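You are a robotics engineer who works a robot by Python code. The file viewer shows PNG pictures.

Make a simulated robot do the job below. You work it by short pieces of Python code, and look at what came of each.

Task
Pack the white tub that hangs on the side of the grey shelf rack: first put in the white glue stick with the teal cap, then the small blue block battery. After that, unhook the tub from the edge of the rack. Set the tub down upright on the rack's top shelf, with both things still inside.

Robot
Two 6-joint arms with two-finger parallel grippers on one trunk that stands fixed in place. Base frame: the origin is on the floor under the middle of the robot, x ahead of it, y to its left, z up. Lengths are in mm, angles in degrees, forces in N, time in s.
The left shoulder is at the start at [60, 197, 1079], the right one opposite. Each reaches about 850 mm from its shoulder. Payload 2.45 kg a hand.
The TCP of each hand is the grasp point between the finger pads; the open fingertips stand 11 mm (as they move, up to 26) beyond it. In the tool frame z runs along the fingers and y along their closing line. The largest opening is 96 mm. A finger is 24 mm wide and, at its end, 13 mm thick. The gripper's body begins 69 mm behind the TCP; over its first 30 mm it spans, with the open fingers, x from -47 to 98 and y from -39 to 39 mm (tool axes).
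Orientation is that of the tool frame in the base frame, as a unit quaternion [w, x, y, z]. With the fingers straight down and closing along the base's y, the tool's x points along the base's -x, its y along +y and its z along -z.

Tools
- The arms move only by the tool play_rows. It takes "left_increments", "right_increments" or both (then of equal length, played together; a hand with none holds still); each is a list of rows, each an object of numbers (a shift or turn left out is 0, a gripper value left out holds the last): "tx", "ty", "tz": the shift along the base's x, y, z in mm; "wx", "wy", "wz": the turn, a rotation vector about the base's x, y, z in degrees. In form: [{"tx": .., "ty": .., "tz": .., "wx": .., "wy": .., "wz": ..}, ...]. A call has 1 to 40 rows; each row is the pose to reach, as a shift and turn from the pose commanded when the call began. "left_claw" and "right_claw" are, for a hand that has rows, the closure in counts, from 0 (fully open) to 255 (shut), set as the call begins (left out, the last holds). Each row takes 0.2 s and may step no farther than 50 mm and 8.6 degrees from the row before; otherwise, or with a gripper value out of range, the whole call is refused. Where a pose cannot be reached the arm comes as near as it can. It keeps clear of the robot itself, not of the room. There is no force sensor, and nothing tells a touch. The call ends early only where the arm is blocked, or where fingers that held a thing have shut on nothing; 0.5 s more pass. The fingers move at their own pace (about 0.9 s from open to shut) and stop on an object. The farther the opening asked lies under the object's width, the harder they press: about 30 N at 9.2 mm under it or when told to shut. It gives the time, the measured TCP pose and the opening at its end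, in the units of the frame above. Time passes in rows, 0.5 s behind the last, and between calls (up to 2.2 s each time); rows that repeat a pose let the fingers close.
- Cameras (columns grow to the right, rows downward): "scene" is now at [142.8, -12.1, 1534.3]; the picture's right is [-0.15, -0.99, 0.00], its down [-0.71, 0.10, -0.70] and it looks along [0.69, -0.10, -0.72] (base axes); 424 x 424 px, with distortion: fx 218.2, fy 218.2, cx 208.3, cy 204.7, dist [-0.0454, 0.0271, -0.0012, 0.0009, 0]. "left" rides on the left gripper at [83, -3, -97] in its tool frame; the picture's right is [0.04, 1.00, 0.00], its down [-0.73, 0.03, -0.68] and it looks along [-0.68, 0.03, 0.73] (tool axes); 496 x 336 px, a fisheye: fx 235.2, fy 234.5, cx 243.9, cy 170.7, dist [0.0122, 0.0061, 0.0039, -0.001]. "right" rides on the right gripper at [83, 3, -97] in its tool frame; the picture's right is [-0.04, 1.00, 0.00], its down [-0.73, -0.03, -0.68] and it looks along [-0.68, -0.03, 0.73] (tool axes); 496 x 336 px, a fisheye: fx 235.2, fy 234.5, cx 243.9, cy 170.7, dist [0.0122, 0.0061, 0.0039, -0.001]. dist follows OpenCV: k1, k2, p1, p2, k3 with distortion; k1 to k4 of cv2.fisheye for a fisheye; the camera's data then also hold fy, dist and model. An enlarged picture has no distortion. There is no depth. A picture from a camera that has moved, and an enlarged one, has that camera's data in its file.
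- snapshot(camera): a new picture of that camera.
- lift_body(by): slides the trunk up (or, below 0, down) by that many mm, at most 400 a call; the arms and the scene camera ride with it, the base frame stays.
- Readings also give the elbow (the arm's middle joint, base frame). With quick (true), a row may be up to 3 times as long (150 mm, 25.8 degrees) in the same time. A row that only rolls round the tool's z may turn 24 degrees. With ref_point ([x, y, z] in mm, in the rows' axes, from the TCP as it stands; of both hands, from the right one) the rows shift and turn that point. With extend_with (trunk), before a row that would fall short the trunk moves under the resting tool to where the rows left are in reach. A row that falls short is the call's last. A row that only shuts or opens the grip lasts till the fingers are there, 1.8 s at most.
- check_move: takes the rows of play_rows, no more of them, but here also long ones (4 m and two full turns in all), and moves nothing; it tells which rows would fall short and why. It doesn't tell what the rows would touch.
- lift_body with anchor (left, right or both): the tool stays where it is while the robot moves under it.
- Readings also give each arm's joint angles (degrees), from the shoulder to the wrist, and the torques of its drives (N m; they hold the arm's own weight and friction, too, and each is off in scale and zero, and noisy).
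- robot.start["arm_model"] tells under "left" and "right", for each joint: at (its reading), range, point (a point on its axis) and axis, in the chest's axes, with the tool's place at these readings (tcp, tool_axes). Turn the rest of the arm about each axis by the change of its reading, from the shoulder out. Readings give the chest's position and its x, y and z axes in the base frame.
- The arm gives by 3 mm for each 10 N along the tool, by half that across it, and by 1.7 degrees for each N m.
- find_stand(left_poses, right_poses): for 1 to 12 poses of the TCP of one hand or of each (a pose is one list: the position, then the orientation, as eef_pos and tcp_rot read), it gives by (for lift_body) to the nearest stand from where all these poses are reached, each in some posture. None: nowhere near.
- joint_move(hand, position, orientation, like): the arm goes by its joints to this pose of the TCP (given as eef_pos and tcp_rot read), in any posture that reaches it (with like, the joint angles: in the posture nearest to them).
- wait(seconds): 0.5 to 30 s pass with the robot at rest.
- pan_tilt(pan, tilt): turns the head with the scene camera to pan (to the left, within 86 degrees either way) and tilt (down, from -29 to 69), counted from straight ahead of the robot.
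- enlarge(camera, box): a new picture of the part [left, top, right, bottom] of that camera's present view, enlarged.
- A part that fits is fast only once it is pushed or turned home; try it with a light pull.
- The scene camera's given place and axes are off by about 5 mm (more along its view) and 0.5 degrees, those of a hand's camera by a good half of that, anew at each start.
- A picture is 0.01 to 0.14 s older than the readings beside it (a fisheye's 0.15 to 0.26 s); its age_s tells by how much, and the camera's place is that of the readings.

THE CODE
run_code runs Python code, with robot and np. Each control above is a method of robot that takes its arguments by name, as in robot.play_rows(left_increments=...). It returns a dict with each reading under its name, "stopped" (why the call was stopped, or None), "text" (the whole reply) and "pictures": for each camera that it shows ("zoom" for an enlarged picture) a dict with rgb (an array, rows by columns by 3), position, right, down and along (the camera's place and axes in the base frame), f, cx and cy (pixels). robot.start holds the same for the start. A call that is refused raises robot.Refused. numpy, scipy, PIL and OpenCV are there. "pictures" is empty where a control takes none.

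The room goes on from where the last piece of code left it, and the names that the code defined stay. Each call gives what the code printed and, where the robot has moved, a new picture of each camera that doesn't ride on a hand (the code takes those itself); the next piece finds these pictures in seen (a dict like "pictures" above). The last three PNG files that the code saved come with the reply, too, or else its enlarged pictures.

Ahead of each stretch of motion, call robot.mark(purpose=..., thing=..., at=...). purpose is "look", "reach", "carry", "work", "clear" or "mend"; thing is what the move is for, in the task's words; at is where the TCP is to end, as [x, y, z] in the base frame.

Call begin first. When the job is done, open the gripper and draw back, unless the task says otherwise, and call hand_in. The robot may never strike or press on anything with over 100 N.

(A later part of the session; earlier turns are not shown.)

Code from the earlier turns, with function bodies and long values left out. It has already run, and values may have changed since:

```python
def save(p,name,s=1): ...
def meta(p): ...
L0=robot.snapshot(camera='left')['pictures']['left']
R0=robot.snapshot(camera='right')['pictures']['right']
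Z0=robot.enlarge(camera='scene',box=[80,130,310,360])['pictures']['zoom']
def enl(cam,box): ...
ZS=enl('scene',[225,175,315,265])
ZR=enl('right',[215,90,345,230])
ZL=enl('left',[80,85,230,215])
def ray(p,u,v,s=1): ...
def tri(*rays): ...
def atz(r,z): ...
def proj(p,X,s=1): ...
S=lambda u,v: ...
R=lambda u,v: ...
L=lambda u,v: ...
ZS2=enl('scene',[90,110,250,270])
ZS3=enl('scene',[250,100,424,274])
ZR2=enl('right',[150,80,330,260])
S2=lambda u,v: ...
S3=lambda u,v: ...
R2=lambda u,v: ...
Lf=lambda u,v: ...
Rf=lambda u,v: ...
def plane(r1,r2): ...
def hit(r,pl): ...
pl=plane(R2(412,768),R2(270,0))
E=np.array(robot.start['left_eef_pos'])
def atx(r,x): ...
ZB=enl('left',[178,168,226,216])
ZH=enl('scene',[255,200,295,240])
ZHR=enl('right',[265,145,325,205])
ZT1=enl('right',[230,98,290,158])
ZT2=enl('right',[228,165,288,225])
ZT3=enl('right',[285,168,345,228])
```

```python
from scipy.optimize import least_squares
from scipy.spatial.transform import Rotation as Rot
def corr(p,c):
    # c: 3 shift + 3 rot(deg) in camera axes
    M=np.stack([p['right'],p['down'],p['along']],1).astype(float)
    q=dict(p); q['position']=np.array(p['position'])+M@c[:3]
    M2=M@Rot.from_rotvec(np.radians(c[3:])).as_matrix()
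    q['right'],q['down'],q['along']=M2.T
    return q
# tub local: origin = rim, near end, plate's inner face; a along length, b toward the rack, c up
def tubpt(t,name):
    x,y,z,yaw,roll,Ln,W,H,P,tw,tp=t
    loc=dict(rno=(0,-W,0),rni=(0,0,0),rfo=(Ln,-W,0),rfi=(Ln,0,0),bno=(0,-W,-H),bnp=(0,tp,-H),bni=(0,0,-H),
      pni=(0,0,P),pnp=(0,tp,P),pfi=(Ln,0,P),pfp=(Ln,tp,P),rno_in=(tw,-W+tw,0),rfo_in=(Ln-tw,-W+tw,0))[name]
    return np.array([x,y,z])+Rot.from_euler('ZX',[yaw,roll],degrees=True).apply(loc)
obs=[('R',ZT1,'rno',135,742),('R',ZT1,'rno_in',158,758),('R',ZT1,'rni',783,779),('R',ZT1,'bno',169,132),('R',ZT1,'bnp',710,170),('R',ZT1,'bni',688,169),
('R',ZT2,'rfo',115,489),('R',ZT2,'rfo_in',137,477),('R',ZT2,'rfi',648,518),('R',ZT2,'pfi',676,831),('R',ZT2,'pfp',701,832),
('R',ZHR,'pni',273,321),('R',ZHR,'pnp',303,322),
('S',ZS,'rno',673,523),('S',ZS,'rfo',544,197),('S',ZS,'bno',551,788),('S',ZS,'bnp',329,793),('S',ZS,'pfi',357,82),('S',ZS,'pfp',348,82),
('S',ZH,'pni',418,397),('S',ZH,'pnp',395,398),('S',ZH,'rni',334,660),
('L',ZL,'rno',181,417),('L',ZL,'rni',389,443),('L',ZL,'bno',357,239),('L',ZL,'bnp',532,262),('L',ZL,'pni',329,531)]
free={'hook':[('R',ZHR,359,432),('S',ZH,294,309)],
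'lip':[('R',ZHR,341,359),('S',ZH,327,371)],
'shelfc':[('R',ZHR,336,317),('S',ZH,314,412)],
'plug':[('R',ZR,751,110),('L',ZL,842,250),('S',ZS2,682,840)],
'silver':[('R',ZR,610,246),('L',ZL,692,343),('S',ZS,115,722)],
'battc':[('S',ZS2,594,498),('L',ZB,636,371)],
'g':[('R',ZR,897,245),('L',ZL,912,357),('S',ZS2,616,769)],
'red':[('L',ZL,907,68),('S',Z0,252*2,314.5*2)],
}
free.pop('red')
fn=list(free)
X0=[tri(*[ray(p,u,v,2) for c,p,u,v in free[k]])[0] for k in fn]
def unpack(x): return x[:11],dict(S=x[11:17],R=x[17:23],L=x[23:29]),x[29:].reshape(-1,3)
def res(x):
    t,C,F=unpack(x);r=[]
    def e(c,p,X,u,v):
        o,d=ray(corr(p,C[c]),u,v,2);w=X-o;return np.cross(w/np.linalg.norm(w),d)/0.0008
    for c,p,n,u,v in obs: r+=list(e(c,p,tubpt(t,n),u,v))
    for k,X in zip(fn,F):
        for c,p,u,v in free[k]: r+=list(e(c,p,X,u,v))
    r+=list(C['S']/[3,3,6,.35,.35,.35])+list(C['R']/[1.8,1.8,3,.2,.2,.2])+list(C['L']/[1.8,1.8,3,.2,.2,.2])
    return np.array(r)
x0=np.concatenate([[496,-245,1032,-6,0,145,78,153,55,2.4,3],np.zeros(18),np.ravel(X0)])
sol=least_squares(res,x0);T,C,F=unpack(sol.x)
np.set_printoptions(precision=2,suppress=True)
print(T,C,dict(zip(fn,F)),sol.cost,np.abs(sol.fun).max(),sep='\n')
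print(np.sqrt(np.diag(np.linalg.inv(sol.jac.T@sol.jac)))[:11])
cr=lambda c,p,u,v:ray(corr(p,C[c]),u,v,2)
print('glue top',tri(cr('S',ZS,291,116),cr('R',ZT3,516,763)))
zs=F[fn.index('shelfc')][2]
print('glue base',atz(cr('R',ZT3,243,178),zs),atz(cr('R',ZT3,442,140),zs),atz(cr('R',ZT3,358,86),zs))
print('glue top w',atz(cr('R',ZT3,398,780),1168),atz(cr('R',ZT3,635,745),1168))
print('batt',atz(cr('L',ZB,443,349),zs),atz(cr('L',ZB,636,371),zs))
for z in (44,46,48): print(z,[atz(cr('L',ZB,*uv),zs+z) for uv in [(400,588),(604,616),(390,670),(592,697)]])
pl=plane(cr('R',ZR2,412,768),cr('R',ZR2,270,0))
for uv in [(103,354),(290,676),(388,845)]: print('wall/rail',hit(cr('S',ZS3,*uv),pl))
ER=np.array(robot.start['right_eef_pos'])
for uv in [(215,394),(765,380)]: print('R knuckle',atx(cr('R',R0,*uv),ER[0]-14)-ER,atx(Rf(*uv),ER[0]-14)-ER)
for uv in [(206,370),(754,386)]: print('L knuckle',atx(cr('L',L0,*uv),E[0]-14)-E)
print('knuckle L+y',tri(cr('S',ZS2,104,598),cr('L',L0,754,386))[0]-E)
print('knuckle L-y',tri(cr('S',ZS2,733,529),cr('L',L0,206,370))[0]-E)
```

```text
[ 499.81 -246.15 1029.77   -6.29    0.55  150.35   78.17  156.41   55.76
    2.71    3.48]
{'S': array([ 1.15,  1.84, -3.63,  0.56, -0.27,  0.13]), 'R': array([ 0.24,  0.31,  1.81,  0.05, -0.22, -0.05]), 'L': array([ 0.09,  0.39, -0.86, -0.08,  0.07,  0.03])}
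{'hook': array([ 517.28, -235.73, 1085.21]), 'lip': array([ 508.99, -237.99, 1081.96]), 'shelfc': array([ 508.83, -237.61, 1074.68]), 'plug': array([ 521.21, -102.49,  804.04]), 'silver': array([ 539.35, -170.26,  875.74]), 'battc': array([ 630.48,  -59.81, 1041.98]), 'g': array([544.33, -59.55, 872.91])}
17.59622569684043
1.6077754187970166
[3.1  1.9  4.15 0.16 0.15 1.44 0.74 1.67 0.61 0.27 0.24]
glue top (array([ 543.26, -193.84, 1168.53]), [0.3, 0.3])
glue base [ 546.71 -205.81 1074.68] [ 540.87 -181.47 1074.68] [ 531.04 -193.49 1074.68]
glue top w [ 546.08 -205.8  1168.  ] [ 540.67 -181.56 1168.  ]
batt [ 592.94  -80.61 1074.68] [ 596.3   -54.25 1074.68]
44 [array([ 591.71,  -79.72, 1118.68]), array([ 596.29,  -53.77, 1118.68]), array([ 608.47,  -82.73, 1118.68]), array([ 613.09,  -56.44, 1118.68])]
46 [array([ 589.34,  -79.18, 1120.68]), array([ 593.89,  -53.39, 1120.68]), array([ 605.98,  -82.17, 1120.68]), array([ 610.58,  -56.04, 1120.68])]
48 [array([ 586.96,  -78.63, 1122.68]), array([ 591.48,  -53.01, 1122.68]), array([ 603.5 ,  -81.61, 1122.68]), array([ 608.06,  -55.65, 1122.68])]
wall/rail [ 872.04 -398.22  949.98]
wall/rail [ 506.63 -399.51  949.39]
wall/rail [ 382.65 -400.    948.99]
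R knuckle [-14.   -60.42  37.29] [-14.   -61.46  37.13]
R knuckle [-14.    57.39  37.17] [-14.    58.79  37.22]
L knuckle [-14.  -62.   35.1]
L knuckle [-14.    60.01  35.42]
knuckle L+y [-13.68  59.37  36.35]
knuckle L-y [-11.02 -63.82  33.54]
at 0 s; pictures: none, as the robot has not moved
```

```python
print('palm corner',tri(cr('S',ZS2,312,480),cr('L',L0,592,507))[0]-E,tri(cr('S',ZS2,494,461),cr('L',L0,372,503))[0]-E)
plb=plane(cr('L',L0,400,529),cr('L',L0,580,531))
print('body edge',hit(cr('S',ZS2,270,467),plb)-E,hit(cr('S',ZS2,530,442),plb)-E)
for uv in [(99,240),(600,200),(104,150),(580,100),(83,10),(553,20)]:
    print(uv,atx(cr('S',ZS2,*uv),E[0])-E,atx(cr('S',ZS2,*uv),E[0]-25)-E)
S0=robot.start['pictures']['scene']
for uv in [(96,85),(195,62),(128,20),(184,10)]:
    o,d=cr('S',S0,*uv) if False else ray(corr(S0,C['S']),*uv)
    n=np.cross(d,[0,0,1]);n/=np.linalg.norm(n)
    tt=((E-o)[:2]@d[:2])/(d[:2]@d[:2])
    print('wrist radius',uv,n@(E-o),'z',(o+tt*d-E)[2])
AM=robot.start['arm_model']['right']
chest=np.array(robot.start['chest position'])
def fk(q,ch=None):
    ch=chest if ch is None else ch
    Rm=np.eye(3);t=np.zeros(3);P=[]
    for i in range(7):
        p=np.array(AM['point'][i]);a=np.array(AM['axis'][i]);P.append(Rm@p+t+ch)
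        Ri=Rot.from_rotvec(a*np.radians(q[i]-AM['at'][i])).as_matrix()
        t=t+Rm@(p-Ri@p);Rm=Rm@Ri
    return Rm@np.array(AM['tcp'])+t+ch,Rm@np.array(AM['tool_axes']).T,P
def ik(p,Rm,q0=None):
    q0=np.array(AM['at'] if q0 is None else q0,float);idx=[0,1,3,4,5,6]
    def f(x):
        q=q0.copy();q[idx]=x;a,b,_=fk(q)
        return np.r_[a-p,200*Rot.from_matrix(b@Rm.T).as_rotvec()]
    rg=np.array(AM['range'])[idx]
    s=least_squares(f,q0[idx],bounds=(rg[:,0],rg[:,1]));q=q0.copy();q[idx]=s.x
    return q,np.linalg.norm(s.fun)
DOWN=np.diag([-1.,1,-1])
def ori(yaw,pitch=0,lean=0):
    # pitch>0: fingers point forward; lean>0: the top of the hand leans to -y
    return Rot.from_euler('ZXY',[yaw,lean,-pitch],degrees=True).as_matrix()@DOWN
def tub(a,b,c): return T[:3]+Rot.from_euler('ZX',T[3:5],degrees=True).apply([a,b,c])
np.set_printoptions(precision=1,suppress=True)
for n,p,o in [('pre glue',[543.5,-193.7,1215],ori(-6.3)),('glue',[543.5,-193.7,1175],ori(-6.3)),
 ('over tub',tub(100,-38,175),ori(-6.3,0,0)),('in tub',tub(100,-35,-55),ori(-6.3,0,8)),
 ('batt',[603,-68.6,1131],ori(-8.5)),('batt up',[603,-68.6,1165],ori(-8.5)),('batt p10',[603,-68.6,1165],ori(-8.5,10)),('batt p15',[603,-68.6,1165],ori(-8.5,15)),
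 ('in tub b',tub(50,-35,-60),ori(-6.3,0,8)),
 ('tubgrip20',tub(75,-77,-10),ori(-6.3,20)),('tubgrip30',tub(75,-77,-10),ori(-6.3,30)),('tubgrip40',tub(75,-77,-10),ori(-6.3,40)),
 ('tubup20',tub(75,-77,225),ori(-6.3,20)),('tubup30',tub(75,-77,225),ori(-6.3,30)),('tubover20',tub(110,80,225),ori(-6.3,20)),('tubover30',tub(110,80,225),ori(-6.3,30))]:
    q,e=ik(np.array(p,float),o);P=fk(q)[2]
    print(n,np.array(p),'q',q,'err',round(e,1),'elbow',P[3],'fore',P[4],'wrist',P[5])
```

```text
palm corner [-15.72  15.66  63.96] [-16.03 -17.79  64.3 ]
body edge [-14.38  21.24  67.26] [-15.25 -23.97  67.79]
(99, 240) [  0.    40.06 105.53] [-25.    30.91 120.27]
(600, 200) [ -0.   -39.23 105.51] [-25.   -36.4  120.26]
(104, 150) [  0.    34.53 120.38] [-25.    26.22 132.88]
(580, 100) [  0.   -36.55 122.87] [-25.   -34.12 134.99]
(83, 10) [  0.    30.78 140.67] [-25.    23.03 150.11]
(553, 20) [  0.   -33.06 135.26] [-25.   -31.16 145.51]
wrist radius (96, 85) 29.66527126561312 z 160.70202557792413
wrist radius (195, 62) -35.24733186905132 z 169.37727112484708
wrist radius (128, 20) 1.912813338351961 z 190.64276180523166
wrist radius (184, 10) -30.219522636453714 z 194.50024129163467
pre glue [ 543.5 -193.7 1215. ] q [-14.6  36.1   0.   43.5 -20.1 104.8  16.5] err 0.0 elbow [ 278.4 -228.9 1331.6] fore [ 358.9 -226.8 1387.1] wrist [ 543.6 -193.7 1436.6]
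glue [ 543.5 -193.7 1175. ] q [-13.1  32.9   0.   56.9 -19.6  94.7  18.5] err 0.0 elbow [ 265.9 -241.6 1339.9] fore [ 354.6 -234.5 1380.7] wrist [ 543.6 -193.7 1396.6]
over tub [ 594.9 -296.5 1204.4] q [ -3.   49.4   0.   13.2 -22.7 113.5  -1.1] err 16.1 elbow [ 336.8 -248.3 1261.8] fore [ 401.3 -270.3 1332.1] wrist [ 573.2 -292.5 1419.3]
in tub [ 595.4 -291.4  974.4] q [  8.3  43.9   0.   66.1 -12.8  67.8   2.5] err 0.0 elbow [ 314.9 -306.  1268.2] fore [ 411.8 -320.  1265.3] wrist [ 592.1 -322.  1193.9]
batt [ 603.   -68.6 1131. ] q [-21.6  59.7   0.   22.1 -19.3 105.   26.1] err 0.0 elbow [ 345.3 -138.2 1246.2] fore [ 424.5 -125.3 1302.2] wrist [ 603.1  -68.6 1352.6]
batt up [ 603.   -68.6 1165. ] q [-22.7  60.9   0.   13.2 -20.1 110.7  24.5] err 9.9 elbow [ 345.6 -129.3 1242.3] fore [ 417.5 -121.2 1308.2] wrist [ 589.5  -71.8 1383. ]
batt p10 [ 603.   -68.6 1165. ] q [-24.5  47.5   0.   41.3 -23.6  90.7  30.9] err 0.0 elbow [ 306.3 -159.6 1303.9] fore [ 388.5 -137.1 1351.9] wrist [ 565.   -62.9 1383.2]
batt p15 [ 603.   -68.6 1165. ] q [-25.5  42.3   0.   52.2 -26.5  81.7  34.3] err 0.0 elbow [ 287.1 -171.6 1324.6] fore [ 371.7 -143.4 1364.9] wrist [ 546.4  -60.1 1379.1]
in tub b [ 545.7 -285.8  969.4] q [  8.8  35.1   0.   84.  -13.8  58.9   4.4] err 0.0 elbow [ 279.  -315.3 1303.9] fore [ 374.9 -324.5 1286.3] wrist [ 542.4 -316.5 1188.9]
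tubgrip20 [ 565.9 -330.8 1019. ] q [  8.8  24.1   0.   94.9 -27.8  40.2  12.1] err 0.0 elbow [ 227.1 -320.8 1341.9] fore [ 323.  -330.2 1324.5] wrist [ 490.7 -322.5 1227.3]
tubgrip30 [ 565.9 -330.8 1019. ] q [  9.9  20.1   0.  105.1 -37.7  25.   21.4] err 0.0 elbow [ 205.9 -324.1 1352.7] fore [ 299.5 -331.4 1325.1] wrist [ 455.9 -318.7 1211. ]
tubgrip40 [ 565.9 -330.8 1019. ] q [ 11.3  17.6   0.  114.1 -73.1  11.9  55.6] err 0.0 elbow [ 192.4 -327.4 1358. ] fore [ 282.3 -332.6 1319.8] wrist [ 424.4 -315.1 1188.9]
tubup20 [ 565.7 -333.  1254. ] q [ -1.6  23.5   0.   50.5 -21.6  85.5   2.1] err 0.0 elbow [ 226.1 -292.8 1354. ] fore [ 304.  -311.1 1410.4] wrist [ 490.4 -324.7 1462.3]
tubup30 [ 565.7 -333.  1254. ] q [ -1.4  14.5   0.   67.8 -22.9  67.8   5.3] err 0.0 elbow [ 177.8 -302.  1374.6] fore [ 263.4 -316.3 1419.9] wrist [ 455.6 -320.9 1446. ]
tubover20 [ 617.7 -180.8 1255.5] q [-17.8  41.9   0.   28.4 -26.5  95.2  14.7] err 0.0 elbow [ 298.  -202.  1315.4] fore [ 368.5 -202.6 1383.4] wrist [ 542.4 -172.5 1463.8]
tubover30 [ 617.7 -180.8 1255.5] q [-18.9  28.8   0.   55.9 -30.8  73.6  22.9] err 0.0 elbow [ 242.  -232.8 1358.3] fore [ 324.8 -221.2 1409.1] wrist [ 507.6 -168.7 1447.5]
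at 0 s; pictures: none, as the robot has not moved
```

```python
from scipy.interpolate import BSpline
cmdP=np.array([316.3,-302.6,1291.6]);cmdR=DOWN.copy()
def rows_for(way,speed=140,wspeed=25,nmin=3):
    # way: control points (pos,R); a smooth curve from the commanded pose to the last one
    Pn=[np.zeros(6)]+[np.r_[np.array(p,float)-cmdP,np.degrees(Rot.from_matrix(r@cmdR.T).as_rotvec())] for p,r in way]
    Pn=np.array(Pn);k=min(2,len(Pn)-1)
    sp=BSpline(np.r_[[0]*k,np.linspace(0,1,len(Pn)-k+1),[1]*k],Pn,k)
    X=sp(np.linspace(0,1,600));d=np.diff(X,axis=0)
    tt=np.r_[0,np.cumsum(np.maximum(np.linalg.norm(d[:,:3],axis=1)/speed,np.linalg.norm(d[:,3:],axis=1)/wspeed))]
    n=int(min(40,max(nmin,np.ceil(tt[-1]/0.2))))
    u=np.arange(1,n+1)/n;s=(3*u**2-2*u**3)*tt[-1]
    Y=np.stack([np.interp(s,tt,X[:,i]) for i in range(6)],1);Y[-1]=Pn[-1]
    return Y
def todict(Y): return [dict(zip(['tx','ty','tz','wx','wy','wz'],map(float,y))) for y in Y]
def q2R(q): return Rot.from_quat([q[1],q[2],q[3],q[0]]).as_matrix()
def report(r):
    print('stopped',r['stopped'],'pos',r['right_eef_pos'],'dpos',np.array(r['right_eef_pos'])-cmdP,'drot',np.degrees(Rot.from_matrix(q2R(r['right_tcp_rot'])@cmdR.T).as_rotvec()),'w',r['right_gripper_width'],'elbow',r['right_elbow'],'tq',r['right_joint torques'],'chest',r['chest position'])
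def play(Y,claw=None):
    global cmdP,cmdR,last
    kw={} if claw is None else dict(right_claw=int(claw))
    last=robot.play_rows(right_increments=todict(Y),**kw)
    cmdP=cmdP+Y[-1][:3];cmdR=Rot.from_rotvec(np.radians(Y[-1][3:])).as_matrix()@cmdR
    report(last);return last
def go(way,claw=None,**k): return play(rows_for(way,**k),claw)
def grip(claw): return play(np.zeros((1,6)),claw)
cnt=lambda w:int(round(255*(1-w/96)))
Og=ori(-6.3,10)
gtop=np.array([543.5,-193.7,1168.5])
Pg=gtop+[0,0,-10]-Og[:,2]*18
pre=Pg+[-6,0.7,45]
Y=rows_for([(pre+[-40,-5,50],Og),(pre,Og)])
print(Pg,len(Y));print(robot.check_move(right_increments=todict(Y))['text'])
robot.mark(purpose='reach',thing='white glue stick with the teal cap',at=[float(v) for v in Pg])
r=play(Y,cnt(50));print(r['text'])
R1=robot.snapshot(camera='right')['pictures']['right'];save(R1,'a.png',2)
Z1=enl('right',[170,70,320,220]);save(Z1,'b.png',2)
Z1b=enl('right',[80,30,230,180]);save(Z1b,'c.png',2)
```

```text
[ 540.4 -193.4 1176.2] 10
every row is in reach
stopped None pos [533.7, -194.4, 1221.6] dpos [-0.7 -1.7  0.4] drot [-0.2  0.  -0.2] w 50.0 elbow [225.1, -246.8, 1366.1] tq [-4.78, -12.69, 0.17, -6.4, -0.08, -0.16, 0.02] chest [0.4, 0.5, 1075.9]
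clock: 3.1
left_eef_pos: [304.0, 6.7, 1331.1]
left_tcp_rot: [0.0, -0.001, 1.0, 0.0]
left_gripper_width: 96.0
left_joint angles: [-54.5, 19.1, 0.0, 62.2, -12.7, 114.7, 50.8]
left_joint torques: [-1.64, -10.84, 0.62, -4.05, -0.11, 0.04, 0.06]
left_elbow: [142.0, 192.5, 1408.6]
right_eef_pos: [533.7, -194.4, 1221.6]
right_tcp_rot: [0.087, 0.056, 0.995, -0.007]
right_gripper_width: 50.0
right_joint angles: [-17.0, 24.6, 0.0, 62.8, -23.2, 88.9, 21.3]
right_joint torques: [-4.78, -12.69, 0.17, -6.4, -0.08, -0.16, 0.02]
right_elbow: [225.1, -246.8, 1366.1]
right joints allow a turn about the tool's z of: [150.0, -190.0]
trunk travel left (down, up): [-554.0, 36.0]
chest position: [0.4, 0.5, 1075.9]
chest axes: [[1.0, -0.0002, -0.0005], [0.0002, 1.0, 0.0], [0.0005, 0.0, 1.0]]
head pan, tilt: [-8.3, 45.8]
at 3 s; pictures: scene, a.png, b.png, c.png
```

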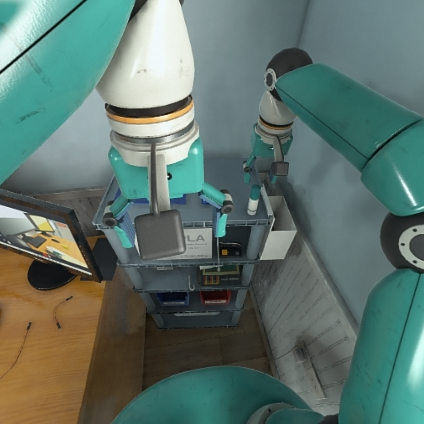

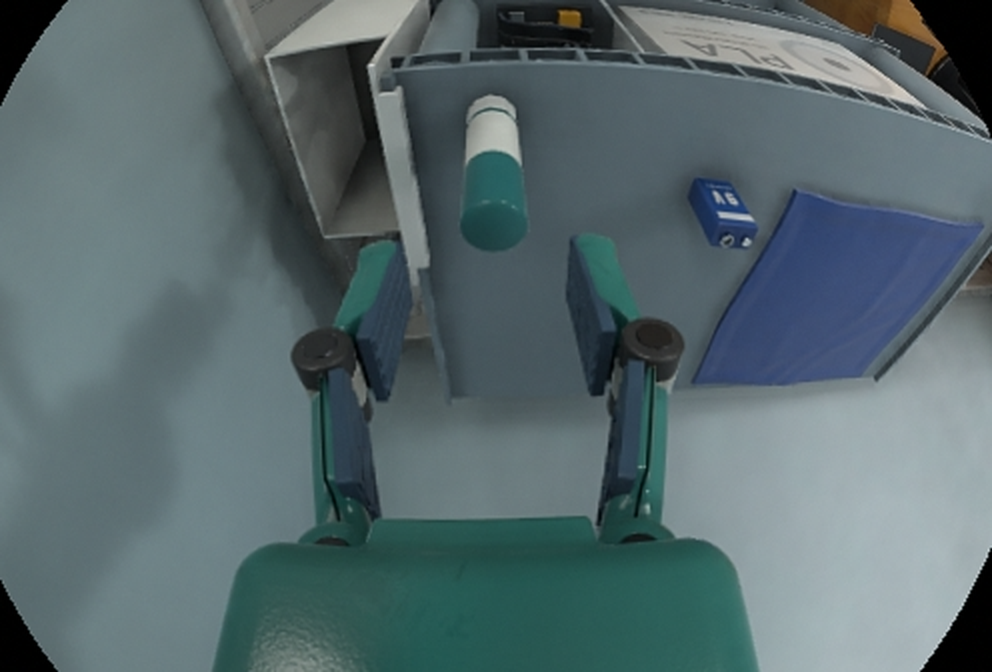

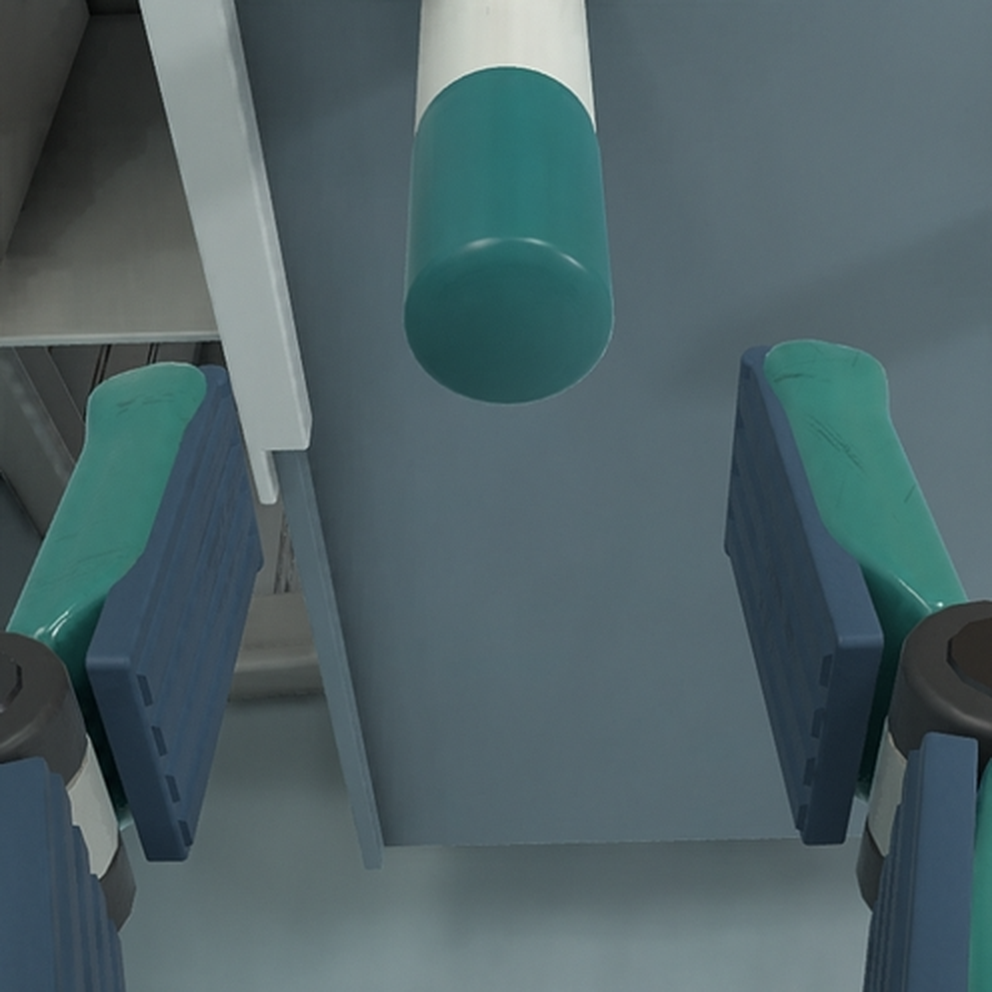

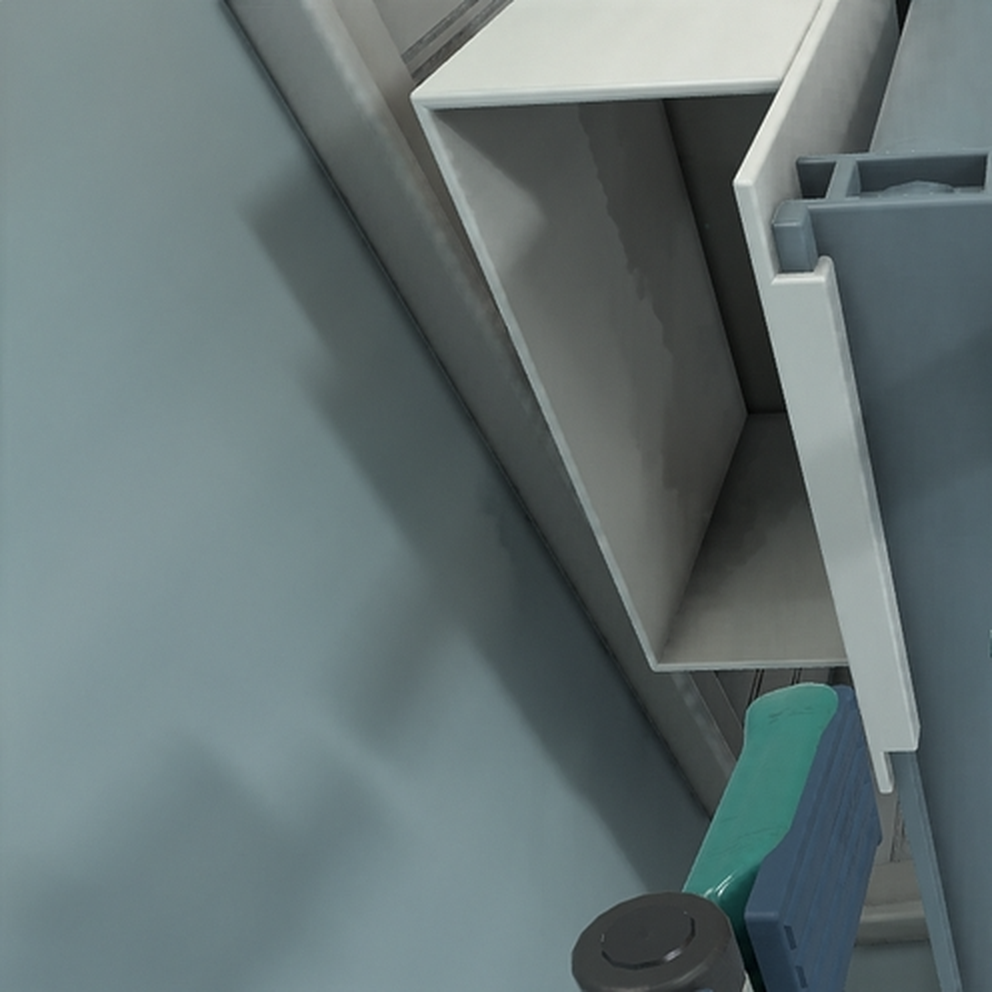

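```python
Z1c=enl('right',[330,75,395,140]);save(Z1c,'a.png',2)
obs+=[('R',Z1b,'rno',410,94),('R',Z1b,'rno_in',428,107),('R',Z1b,'rni',783,80),('R',Z1b,'rfo',651,670),('R',Z1b,'pni',733,181),('R',Z1b,'pnp',752,181),('R',Z1,'pfi',260,504),('R',Z1,'pfp',277,503)]
free['hook'].append(('R',Z1b,828,280));free['lip'].append(('R',Z1b,803,222));free['shelfc'].append(('R',Z1b,808,206))
free['gtop']=[('R',Z1,509,316),('R',ZT3,516,763),('S',ZS,291,116)]
free.pop('battc',None)
tcp1=np.array(last['right_eef_pos']);Rt1=q2R(last['right_tcp_rot'])
pads=[(1,-1,0,226,368),(-1,-1,0,263,566),(1,-1,1,131,665),(-1,-1,1,186,860),(1,1,0,744,349),(-1,1,0,724,549),(1,1,1,836,640),(-1,1,1,802,843)]
def refit():
    global T,C,F,fn,sol
    fn=list(free)
    X0=[tri(*[ray(p,u,v,2) for c,p,u,v in free[k]])[0] for k in fn]
    def res2(x):
        r=list(res(x[:-4]));hx,hy,zt,zb=x[-4:];Cc=unpack(x[:-4])[1]
        for sx,sy,b,u,v in pads:
            X=tcp1+Rt1@np.array([sx*hx,sy*hy,zb if b else zt]);o,d=ray(corr(Z1,Cc['R']),u,v,2);w=X-o
            r+=list(np.cross(w/np.linalg.norm(w),d)/0.002)
        r+=[(hx-12)/0.7,(hy-25)/0.4,(zt-24)/1.0]
        return np.array(r)
    x0=np.concatenate([T,C['S'],C['R'],C['L'],np.ravel(X0),[12,25,24,-22]])
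    sol=least_squares(res2,x0,loss='soft_l1');T,C,F=unpack(sol.x[:-4])
    np.set_printoptions(precision=2,suppress=True)
    print(T,C,dict(zip(fn,F)),sol.x[-4:],sol.cost,np.abs(sol.fun).max(),sep='\n')
refit()
zs=F[fn.index('shelfc')][2]
print('floor corner',hit(cr('R',Z1b,747,413),(Rot.from_euler('ZX',T[3:5],degrees=True).apply([0,1,0]),Rot.from_euler('ZX',T[3:5],degrees=True).apply([0,1,0])@tub(0,-T[6]+T[9],0))))
pl=plane(cr('R',ZR2,412,768),cr('R',ZR2,270,0))
for uv in [(224,0),(705,815)]: print('wall',hit(cr('R',Z1b,*uv),pl))
```

```text
[ 503.57 -246.16 1024.03   -6.38    0.66  152.67   79.21  158.3    56.6
    2.63    3.55]
{'S': array([-0.34,  3.25, -5.27,  0.66, -0.37,  0.19]), 'R': array([-1.65, -0.44,  2.47,  0.02, -0.1 ,  0.05]), 'L': array([ 1.81,  0.6 , -1.04, -0.09,  0.22,  0.13])}
{'hook': array([ 521.99, -235.65, 1079.44]), 'lip': array([ 512.88, -237.83, 1076.65]), 'shelfc': array([ 512.73, -237.69, 1069.51]), 'plug': array([ 524.92, -100.14,  796.14]), 'silver': array([ 543.48, -168.94,  868.58]), 'g': array([548.46, -56.85, 866.25]), 'gtop': array([ 546.56, -193.62, 1165.02])}
[ 11.57  25.43  23.67 -17.98]
47.725902351597284
2.574329619096538
floor corner [ 644.94 -337.2   866.67]
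wall [ 485.38 -401.56  942.2 ]
wall [ 786.81 -399.13  948.79]
at 3 s; pictures: a.png
```

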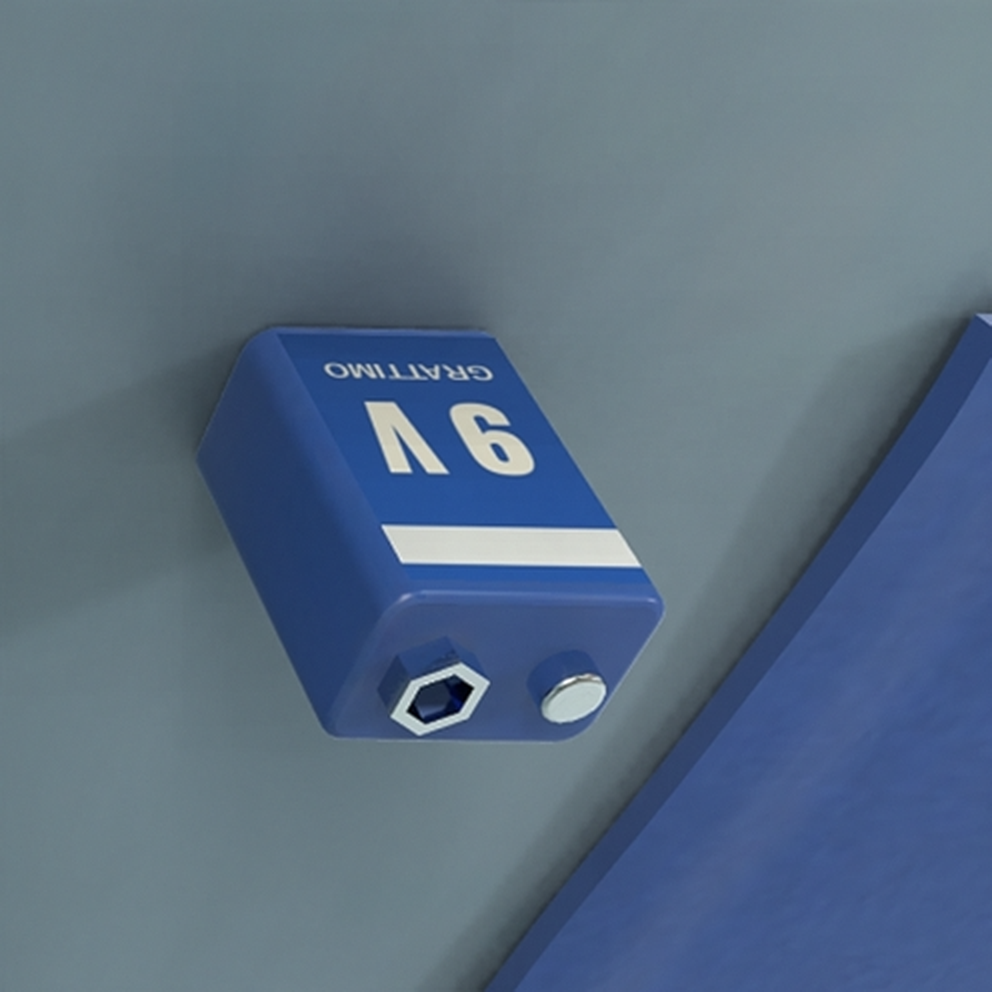

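```python
free['hex']=[('R',Z1c,441,698),('L',ZB,442,663)]
free['round']=[('R',Z1c,575,700),('L',ZB,541,674)]
free['w1']=[('R',Z1c,381,524),('L',ZB,425,531)]
free['w2']=[('R',Z1c,615,529),('L',ZB,596,554)]
free['w3']=[('R',Z1c,400,563),('L',ZB,418,566)]
free['w4']=[('R',Z1c,642,567),('L',ZB,592,589)]
free['b1']=[('R',Z1c,277,333),('L',ZB,458,353)]
free['cloth']=[('R',Z1c,976,314),('L',ZB,966,408)]
def vkey(p): return tuple(np.round(p['position'],1))
def refit():
    global T,C,F,fn,sol,V
    fn=list(free)
    vk=sorted({vkey(o[1]) for o in obs if o[0]=='R'}|{vkey(o[1]) for k in fn for o in free[k] if o[0]=='R'})
    X0=[tri(*[ray(p,u,v,2) for c,p,u,v in free[k]])[0] for k in fn]
    nv=len(vk)*6
    def res2(x):
        t,Cc,Ff=unpack(x[:-4-nv]);hx,hy,zt,zb=x[-4:];Vv=dict(zip(vk,x[-4-nv:-4].reshape(-1,6)));r=[]
        def e(c,p,X,u,v):
            o,d=ray(corr(p,Cc[c]+Vv.get(vkey(p),0)),u,v,2);w=X-o;return np.cross(w/np.linalg.norm(w),d)/0.0008
        for c,p,n,u,v in obs: r+=list(e(c,p,tubpt(t,n),u,v))
        for k,X in zip(fn,Ff):
            for c,p,u,v in free[k]: r+=list(e(c,p,X,u,v))
        r+=list(Cc['S']/[3,3,6,.4,.4,.4])+list(Cc['R']/[1.8,1.8,3,.2,.2,.2])+list(Cc['L']/[2,2,3,.25,.25,.25])
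        for v in Vv.values(): r+=list(v/[.6,.6,.6,.1,.1,.1])
        for sx,sy,b,u,v in pads:
            X=tcp1+Rt1@np.array([sx*hx,sy*hy,zb if b else zt]);o,d=ray(corr(Z1,Cc['R']),u,v,2);w=X-o
            r+=list(np.cross(w/np.linalg.norm(w),d)/0.003)
        r+=[(hx-12)/0.7,(hy-25)/0.4,(zt-24)/1.0]
        return np.array(r)
    x0=np.concatenate([T,C['S'],C['R'],C['L'],np.ravel(X0),np.zeros(nv),[12,25,24,-18]])
    sol=least_squares(res2,x0,loss='soft_l1',max_nfev=40);T,C,F=unpack(sol.x[:-4-nv]);V=dict(zip(vk,sol.x[-4-nv:-4].reshape(-1,6)))
    np.set_printoptions(precision=2,suppress=True)
    print(T,C,V,dict(zip(fn,F)),sol.x[-4:],sol.cost,np.abs(sol.fun).max(),np.sqrt(np.diag(np.linalg.inv(sol.jac.T@sol.jac)))[:11],sep='\n')
refit()
cr=lambda c,p,u,v:ray(corr(p,C[c]+V.get(vkey(p),0)),u,v,2)
```

```text
[ 503.76 -246.54 1023.79   -6.3     0.61  152.23   79.1   158.17   56.53
    2.6     3.55]
{'S': array([ 0.28,  3.25, -3.83,  0.64, -0.38,  0.13]), 'R': array([-1.66, -0.39,  3.46,  0.11, -0.08, -0.04]), 'L': array([ 1.11,  0.34, -0.07, -0.08,  0.22,  0.09])}
{(np.float64(233.6), np.float64(-300.5), np.float64(1388.8)): array([ 0.22,  0.07, -0.  , -0.07, -0.06,  0.02]), (np.float64(437.6), np.float64(-178.2), np.float64(1303.1)): array([-0.33,  0.01,  0.06,  0.07,  0.04, -0.04])}
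{'hook': array([ 522.1 , -235.96, 1079.22]), 'lip': array([ 513.02, -238.15, 1076.43]), 'shelfc': array([ 512.85, -238.03, 1069.32]), 'plug': array([ 525.16, -100.91,  795.71]), 'silver': array([ 543.67, -169.56,  868.28]), 'g': array([548.64, -57.6 , 865.78]), 'gtop': array([ 546.65, -193.9 , 1164.59]), 'hex': array([ 607.42,  -73.6 , 1117.66]), 'round': array([ 609.84,  -60.78, 1117.35]), 'w1': array([ 597.73,  -76.98, 1103.24]), 'w2': array([ 601.85,  -54.6 , 1103.06]), 'w3': array([ 597.87,  -77.09, 1109.1 ]), 'w4': array([ 601.76,  -54.46, 1109.14]), 'b1': array([ 597.6 ,  -77.02, 1070.78]), 'cloth': array([ 606.45,   -6.24, 1070.51])}
[ 11.5   25.2   23.7  -17.74]
35.124445565549344
2.112039939306809
[1.65 0.94 2.43 0.15 0.17 0.77 0.4  0.97 0.39 0.21 0.19]
at 3 s; pictures: none, as the robot has not moved
```

```python
np.set_printoptions(precision=1,suppress=True)
gtop=F[fn.index('gtop')];zs=1069.3
Pg=gtop+[0,0,-9]-Og[:,2]*17.5
robot.mark(purpose='reach',thing='white glue stick with the teal cap',at=[float(v) for v in Pg])
go([(Pg+[0.4,1.0,0],Og)],speed=70)
grip(cnt(16))
R2_=robot.snapshot(camera='right')['pictures']['right'];save(R2_,'a.png',2)
Z2=enl('scene',[220,150,300,230]);save(Z2,'b.png',2)
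Z2r=enl('right',[180,80,310,210]);save(Z2r,'c.png',2)
```

```text
stopped None pos [544.4, -194.3, 1171.9] dpos [ 0.4 -1.7 -0.9] drot [-0.2  0.1 -0.2] w 50.0 elbow [227.8, -253.3, 1364.0] tq [-4.7, -13.18, 0.25, -6.13, -0.08, -0.31, 0.06] chest [0.5, 0.5, 1075.9]
stopped None pos [544.0, -194.2, 1171.7] dpos [-0.  -1.6 -1.1] drot [-0.2  0.  -0.2] w 24.6 elbow [226.3, -257.7, 1365.1] tq [-4.73, -12.68, 0.16, -6.04, -0.06, -0.12, 0.03] chest [0.4, 0.5, 1075.9]
at 6 s; pictures: scene, a.png, b.png, c.png
```

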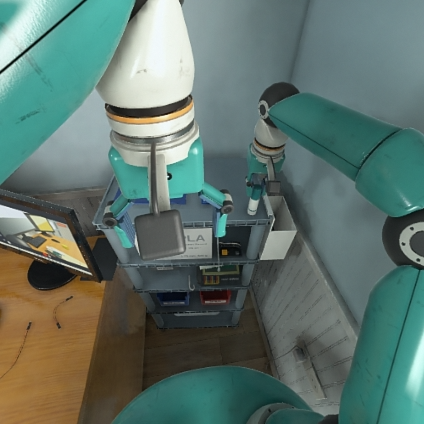

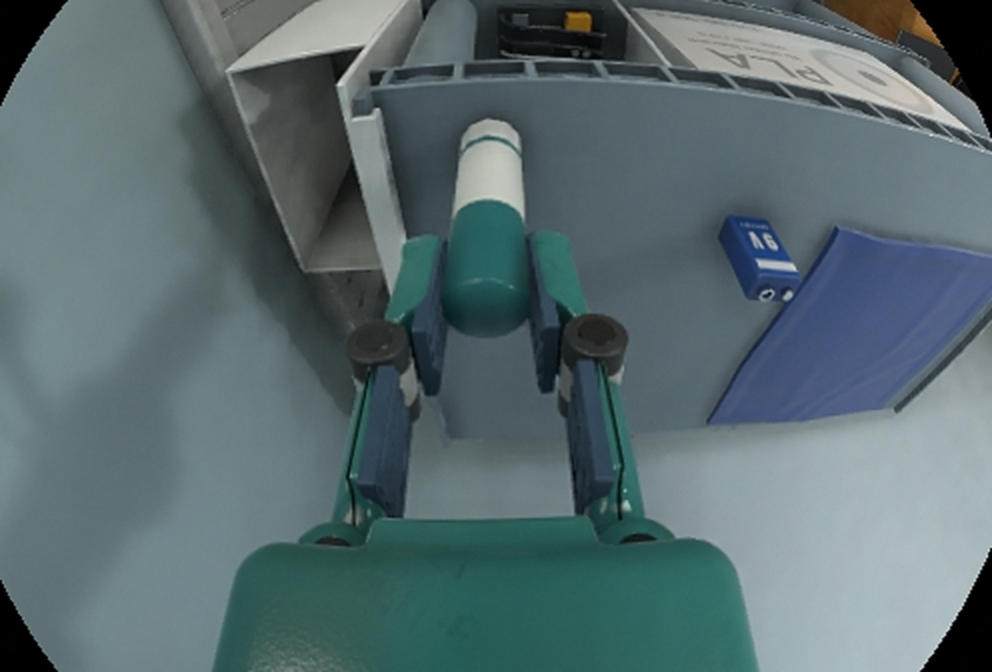

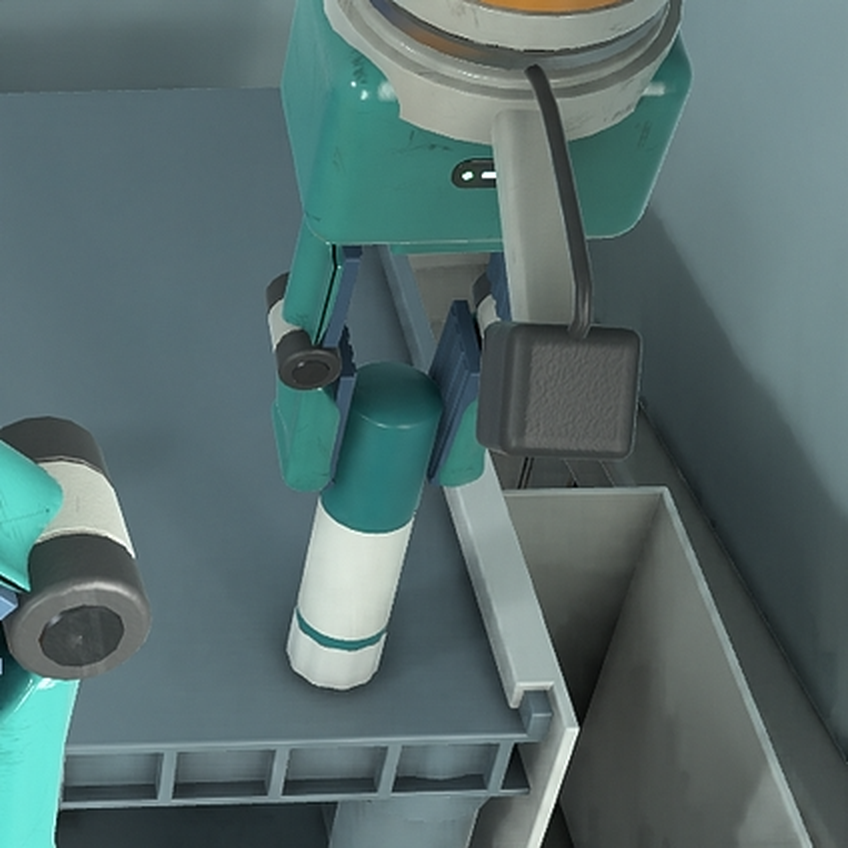

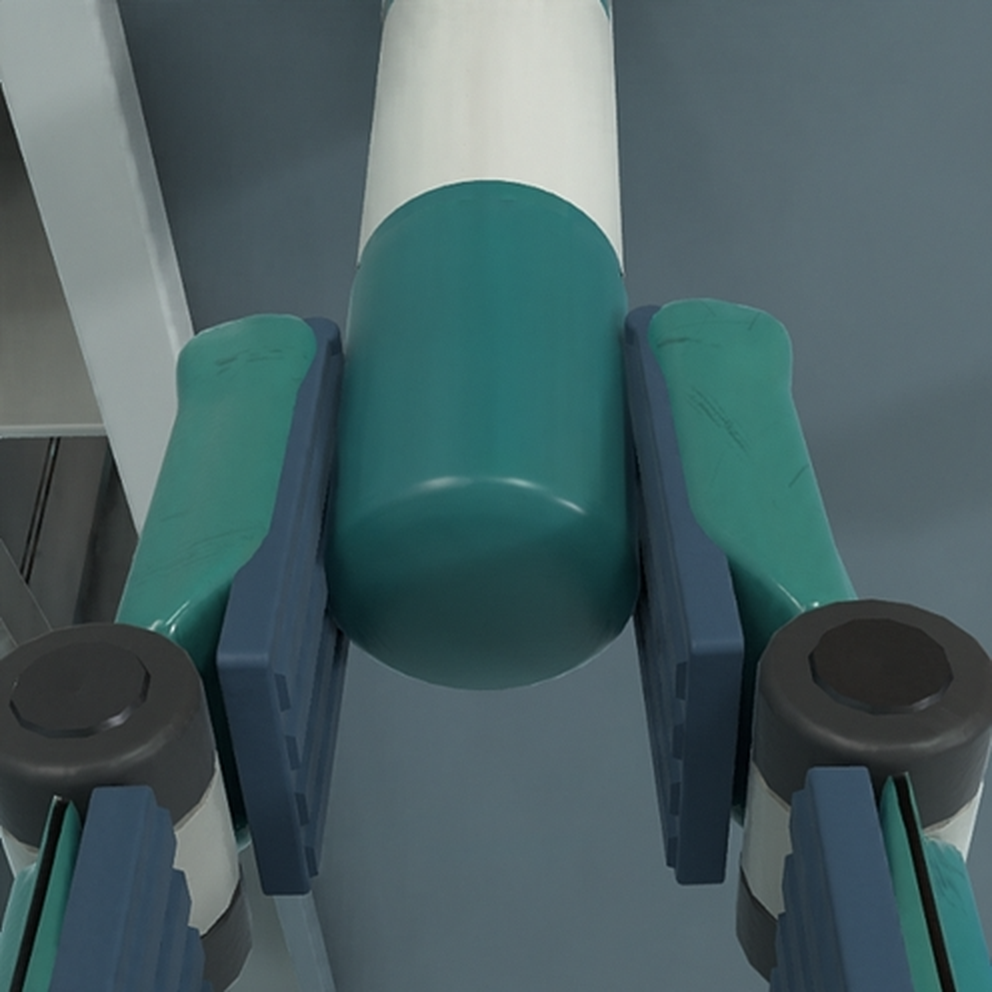

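```python
cmdP=cmdP+[0,-1.6,-0.8];cmdR=Rot.from_rotvec(np.radians([-0.2,0,-0.2])).as_matrix()@cmdR
RT=Rot.from_euler('ZX',T[3:5],degrees=True)
def boxd(X,lo,hi):
    lo=np.array(lo);hi=np.array(hi);q=np.maximum(lo-X,X-hi)
    return np.linalg.norm(np.maximum(q,0),axis=1)+np.minimum(q.max(1),0)
def grid(lo,hi,st=3):
    ax=[np.linspace(a,b,max(2,int((b-a)/st)+1)) for a,b in zip(lo,hi)]
    G=np.stack(np.meshgrid(*ax),-1).reshape(-1,3)
    return G[np.any((G==np.array(lo))|(G==np.array(hi)),1)]
def hand(w):
    h=w/2
    return dict(f=np.r_[grid([-12,h,-20],[12,h+14,26]),grid([-12,-h-14,-20],[12,-h,26])],
      kn=np.r_[grid([-15,h+4,-27],[15,h+20,-17]),grid([-15,-h-20,-27],[15,-h-4,-17])],
      link=grid([-12,-max(33,h+18),-69],[12,max(33,h+18),-27]),body=grid([-47,-39,-125],[28,39,-69]),cam=grid([70,-12,-120],[105,18,-86]))
def clear(p,Rm,parts):
    Ln,W,H,P,tw,tp=T[5:]
    B=dict(plate=([0,0,-H],[Ln,13,P]),outer=([0,-W,-H],[Ln,-W+tw,0]),near=([0,-W,-H],[tw,0,0]),far=([Ln-tw,-W,-H],[Ln,0,0]),floor=([0,-W,-H],[Ln,0,-H+tw]))
    out={}
    for k,G in parts.items():
        X=RT.inv().apply(p+G@Rm.T-T[:3])
        out[k]=min((round(float(boxd(X,*b).min()),1),n) for n,b in B.items())
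    return out
th=np.linspace(0,2*np.pi,24)
cyl=np.array([[gtop[0]+12.8*np.cos(a),gtop[1]+12.8*np.sin(a),z] for a in th for z in np.linspace(zs,1164.6,25)])
glue_t=(cyl-cmdP)@cmdR
Oi=ori(-6.3,10,7.5)
Pin=tub(103,-35.8,-51.5);Ph=tub(103,-35.8,40)
Y=rows_for([(cmdP+[0,0,48],Og),(tub(103,-44,200),ori(-6.3,13,7.5)),(Ph,Oi)],speed=110)
parts=dict(hand(25),glue=glue_t)
for y in Y: print(cmdP+y[:3],clear(cmdP+y[:3],Rot.from_rotvec(np.radians(y[3:])).as_matrix()@cmdR,parts))
print('in',clear(Pin,Oi,parts),clear(Pin,Oi,hand(30)))
print(robot.check_move(right_increments=todict(Y))['text'])
```

```text
[ 544.1 -194.3 1176.6] {'f': (70.7, 'plate'), 'kn': (111.0, 'plate'), 'link': (121.3, 'plate'), 'body': (159.5, 'plate'), 'cam': (178.8, 'plate'), 'glue': (31.7, 'plate')}
[ 545.2 -196.3 1189.3] {'f': (82.6, 'plate'), 'kn': (123.3, 'plate'), 'link': (133.6, 'plate'), 'body': (171.9, 'plate'), 'cam': (190.0, 'plate'), 'glue': (30.8, 'plate')}
[ 549.8 -205.3 1205.8] {'f': (97.6, 'plate'), 'kn': (139.0, 'plate'), 'link': (149.4, 'plate'), 'body': (187.8, 'plate'), 'cam': (203.0, 'plate'), 'glue': (32.2, 'plate')}
[ 559.7 -224.3 1217.7] {'f': (108.7, 'plate'), 'kn': (150.2, 'plate'), 'link': (160.6, 'plate'), 'body': (198.8, 'plate'), 'cam': (210.4, 'plate'), 'glue': (35.0, 'plate')}
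[ 572.8 -249.4 1221.7] {'f': (112.8, 'plate'), 'kn': (154.4, 'plate'), 'link': (164.8, 'plate'), 'body': (202.7, 'plate'), 'cam': (210.1, 'plate'), 'glue': (38.1, 'plate')}
[ 586.  -273.9 1210.7] {'f': (103.8, 'plate'), 'kn': (145.4, 'plate'), 'link': (155.4, 'plate'), 'body': (193.1, 'plate'), 'cam': (197.0, 'plate'), 'glue': (28.5, 'plate')}
[ 594.1 -287.3 1183.6] {'f': (78.1, 'plate'), 'kn': (119.6, 'plate'), 'link': (130.0, 'plate'), 'body': (167.8, 'plate'), 'cam': (170.6, 'plate'), 'glue': (5.6, 'plate')}
[ 598.2 -293.  1153.6] {'f': (49.2, 'plate'), 'kn': (90.8, 'plate'), 'link': (101.2, 'plate'), 'body': (139.1, 'plate'), 'cam': (142.2, 'plate'), 'glue': (9.4, 'plate')}
[ 600.4 -295.1 1125.2] {'f': (21.9, 'plate'), 'kn': (63.1, 'plate'), 'link': (73.5, 'plate'), 'body': (111.6, 'plate'), 'cam': (115.6, 'plate'), 'glue': (11.0, 'plate')}
[ 601.5 -295.3 1100.4] {'f': (7.3, 'plate'), 'kn': (38.7, 'plate'), 'link': (49.1, 'plate'), 'body': (87.4, 'plate'), 'cam': (92.8, 'plate'), 'glue': (11.1, 'plate')}
[ 602.  -294.7 1080.9] {'f': (6.9, 'plate'), 'kn': (19.7, 'plate'), 'link': (29.9, 'plate'), 'body': (68.2, 'plate'), 'cam': (75.0, 'plate'), 'glue': (10.7, 'plate')}
[ 602.1 -294.1 1068. ] {'f': (6.4, 'plate'), 'kn': (8.1, 'plate'), 'link': (17.5, 'plate'), 'body': (55.5, 'plate'), 'cam': (63.6, 'plate'), 'glue': (10.1, 'plate')}
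[ 602.2 -293.8 1063.4] {'f': (6.2, 'plate'), 'kn': (5.4, 'plate'), 'link': (13.2, 'plate'), 'body': (51.0, 'plate'), 'cam': (59.5, 'plate'), 'glue': (9.9, 'plate')}
in {'f': (6.2, 'plate'), 'kn': (4.9, 'outer'), 'link': (1.2, 'outer'), 'body': (4.7, 'plate'), 'cam': (15.5, 'near'), 'glue': (0.6, 'floor')} {'f': (3.7, 'plate'), 'kn': (2.5, 'outer'), 'link': (1.2, 'outer'), 'body': (4.7, 'plate'), 'cam': (15.5, 'near')}
every row is in reach
at 6 s; pictures: scene
```

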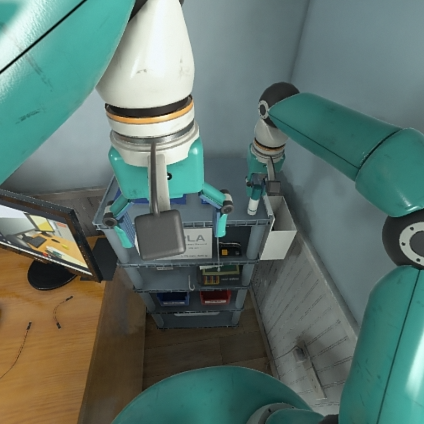

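```python
tcp=np.array(last['right_eef_pos']);Rt=q2R(last['right_tcp_rot'])
def tool_at(p,u,v,x):
    return (hit(cr('R',p,u,v),(Rt[:,0],Rt[:,0]@tcp+x))-tcp)@Rt
for uv in [(347,345),(628,338),(355,400),(345,460),(335,518),(301,540),(620,400),(632,460),(641,515),(672,538)]:
    print(uv,tool_at(R2_,*uv,15),tool_at(R2_,*uv,10))
Y=rows_for([(cmdP+[0,0,42],Og),(tub(100,-48,195),ori(-6.3,12,6)),(tub(103,-42,130),Oi),(Ph,Oi)],speed=110)
Yd=np.array([a+(b-a)*f for a,b in zip(Y[:-1],Y[1:]) for f in (0,.33,.66)])
print([min(clear(cmdP+y[:3],Rot.from_rotvec(np.radians(y[3:])).as_matrix()@cmdR,parts).values())[0] for y in Yd])
print(robot.check_move(right_increments=todict(Y))['text'])
```

```text
(347, 345) [ 15.  -32.1 -23. ] [ 10.  -34.6 -17.6]
(628, 338) [ 15.   27.9 -23.4] [ 10.   29.9 -17.9]
(355, 400) [ 15.  -27.  -38.6] [ 10.  -29.1 -34.3]
(345, 460) [ 15.  -26.2 -52.3] [ 10.  -28.3 -49.1]
(335, 518) [ 15.  -25.9 -63.5] [ 10.  -27.9 -61.1]
(301, 540) [ 15.  -30.8 -67.8] [ 10.  -33.3 -65.8]
(620, 400) [ 15.   22.7 -40.2] [ 10.   24.3 -36.1]
(632, 460) [ 15.   22.4 -53.5] [ 10.   24.  -50.3]
(641, 515) [ 15.   22.  -63.8] [ 10.   23.5 -61.5]
(672, 538) [ 15.   26.1 -68.3] [ 10.   28.  -66.3]
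[31.7, 31.1, 30.6, 30.3, 28.9, 28.4, 29.0, 27.8, 27.9, 29.4, 29.8, 31.1, 32.5, 32.4, 32.6, 33.0, 30.4, 28.7, 29.1, 22.8, 19.1, 19.2, 18.2, 17.3, 16.3, 15.6, 14.8, 14.1, 12.6, 9.1, 8.5, 8.1, 7.7, 7.3, 7.0, 6.7, 6.5, 6.4, 6.0]
every row is in reach
at 6 s; pictures: scene
```

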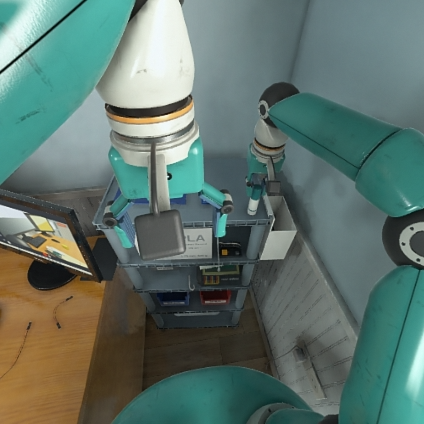

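```python
for uv in [(81,687),(882,665),(270,660),(692,645)]: print(uv,tool_at(Z2r,*uv,12),tool_at(Z2r,*uv,14))
for p,t_,r_ in [(R2_,tcp,Rt),(Z2r,tcp,Rt),(Z1,tcp1,Rt1),(R0,ER,q2R(robot.start['right_tcp_rot']))]:
    print((p['position']-t_)@r_,1000*p['along']@r_,1000*p['right']@r_)
print(robot.snapshot(camera='right')['text'])
```

```text
(81, 687) [ 12.  -27.2 -17.9] [ 14.  -26.4 -20.1]
(882, 665) [ 12.   22.6 -18. ] [ 14.   22.  -20.3]
(270, 660) [ 12.  -15.5 -15.9] [ 14.  -15.  -18.2]
(692, 645) [ 12.   11.1 -15.6] [ 14.   10.9 -17.9]
[ 82.9   2.8 -97.7] [-678.4  -26.2  734.3] [-39.4 999.2  -0.7]
[ 82.9   2.8 -97.7] [-678.4  -26.2  734.3] [-39.4 999.2  -0.7]
[ 81.7   4.9 -97.2] [-678.3  -25.3  734.4] [-39.  999.2  -1.7]
[ 83.1   2.3 -97.2] [-678.5  -28.4  733.9] [-41.6 999.1   0.2]
taken
at 6 s; pictures: none, as the robot has not moved
```

```python
Z2b=enl('right',[100,20,220,140]);save(Z2b,'a.png',2)
Z2c=enl('right',[350,95,420,165]);save(Z2c,'b.png',2)
```

```text
at 6 s; pictures: a.png, b.png
```

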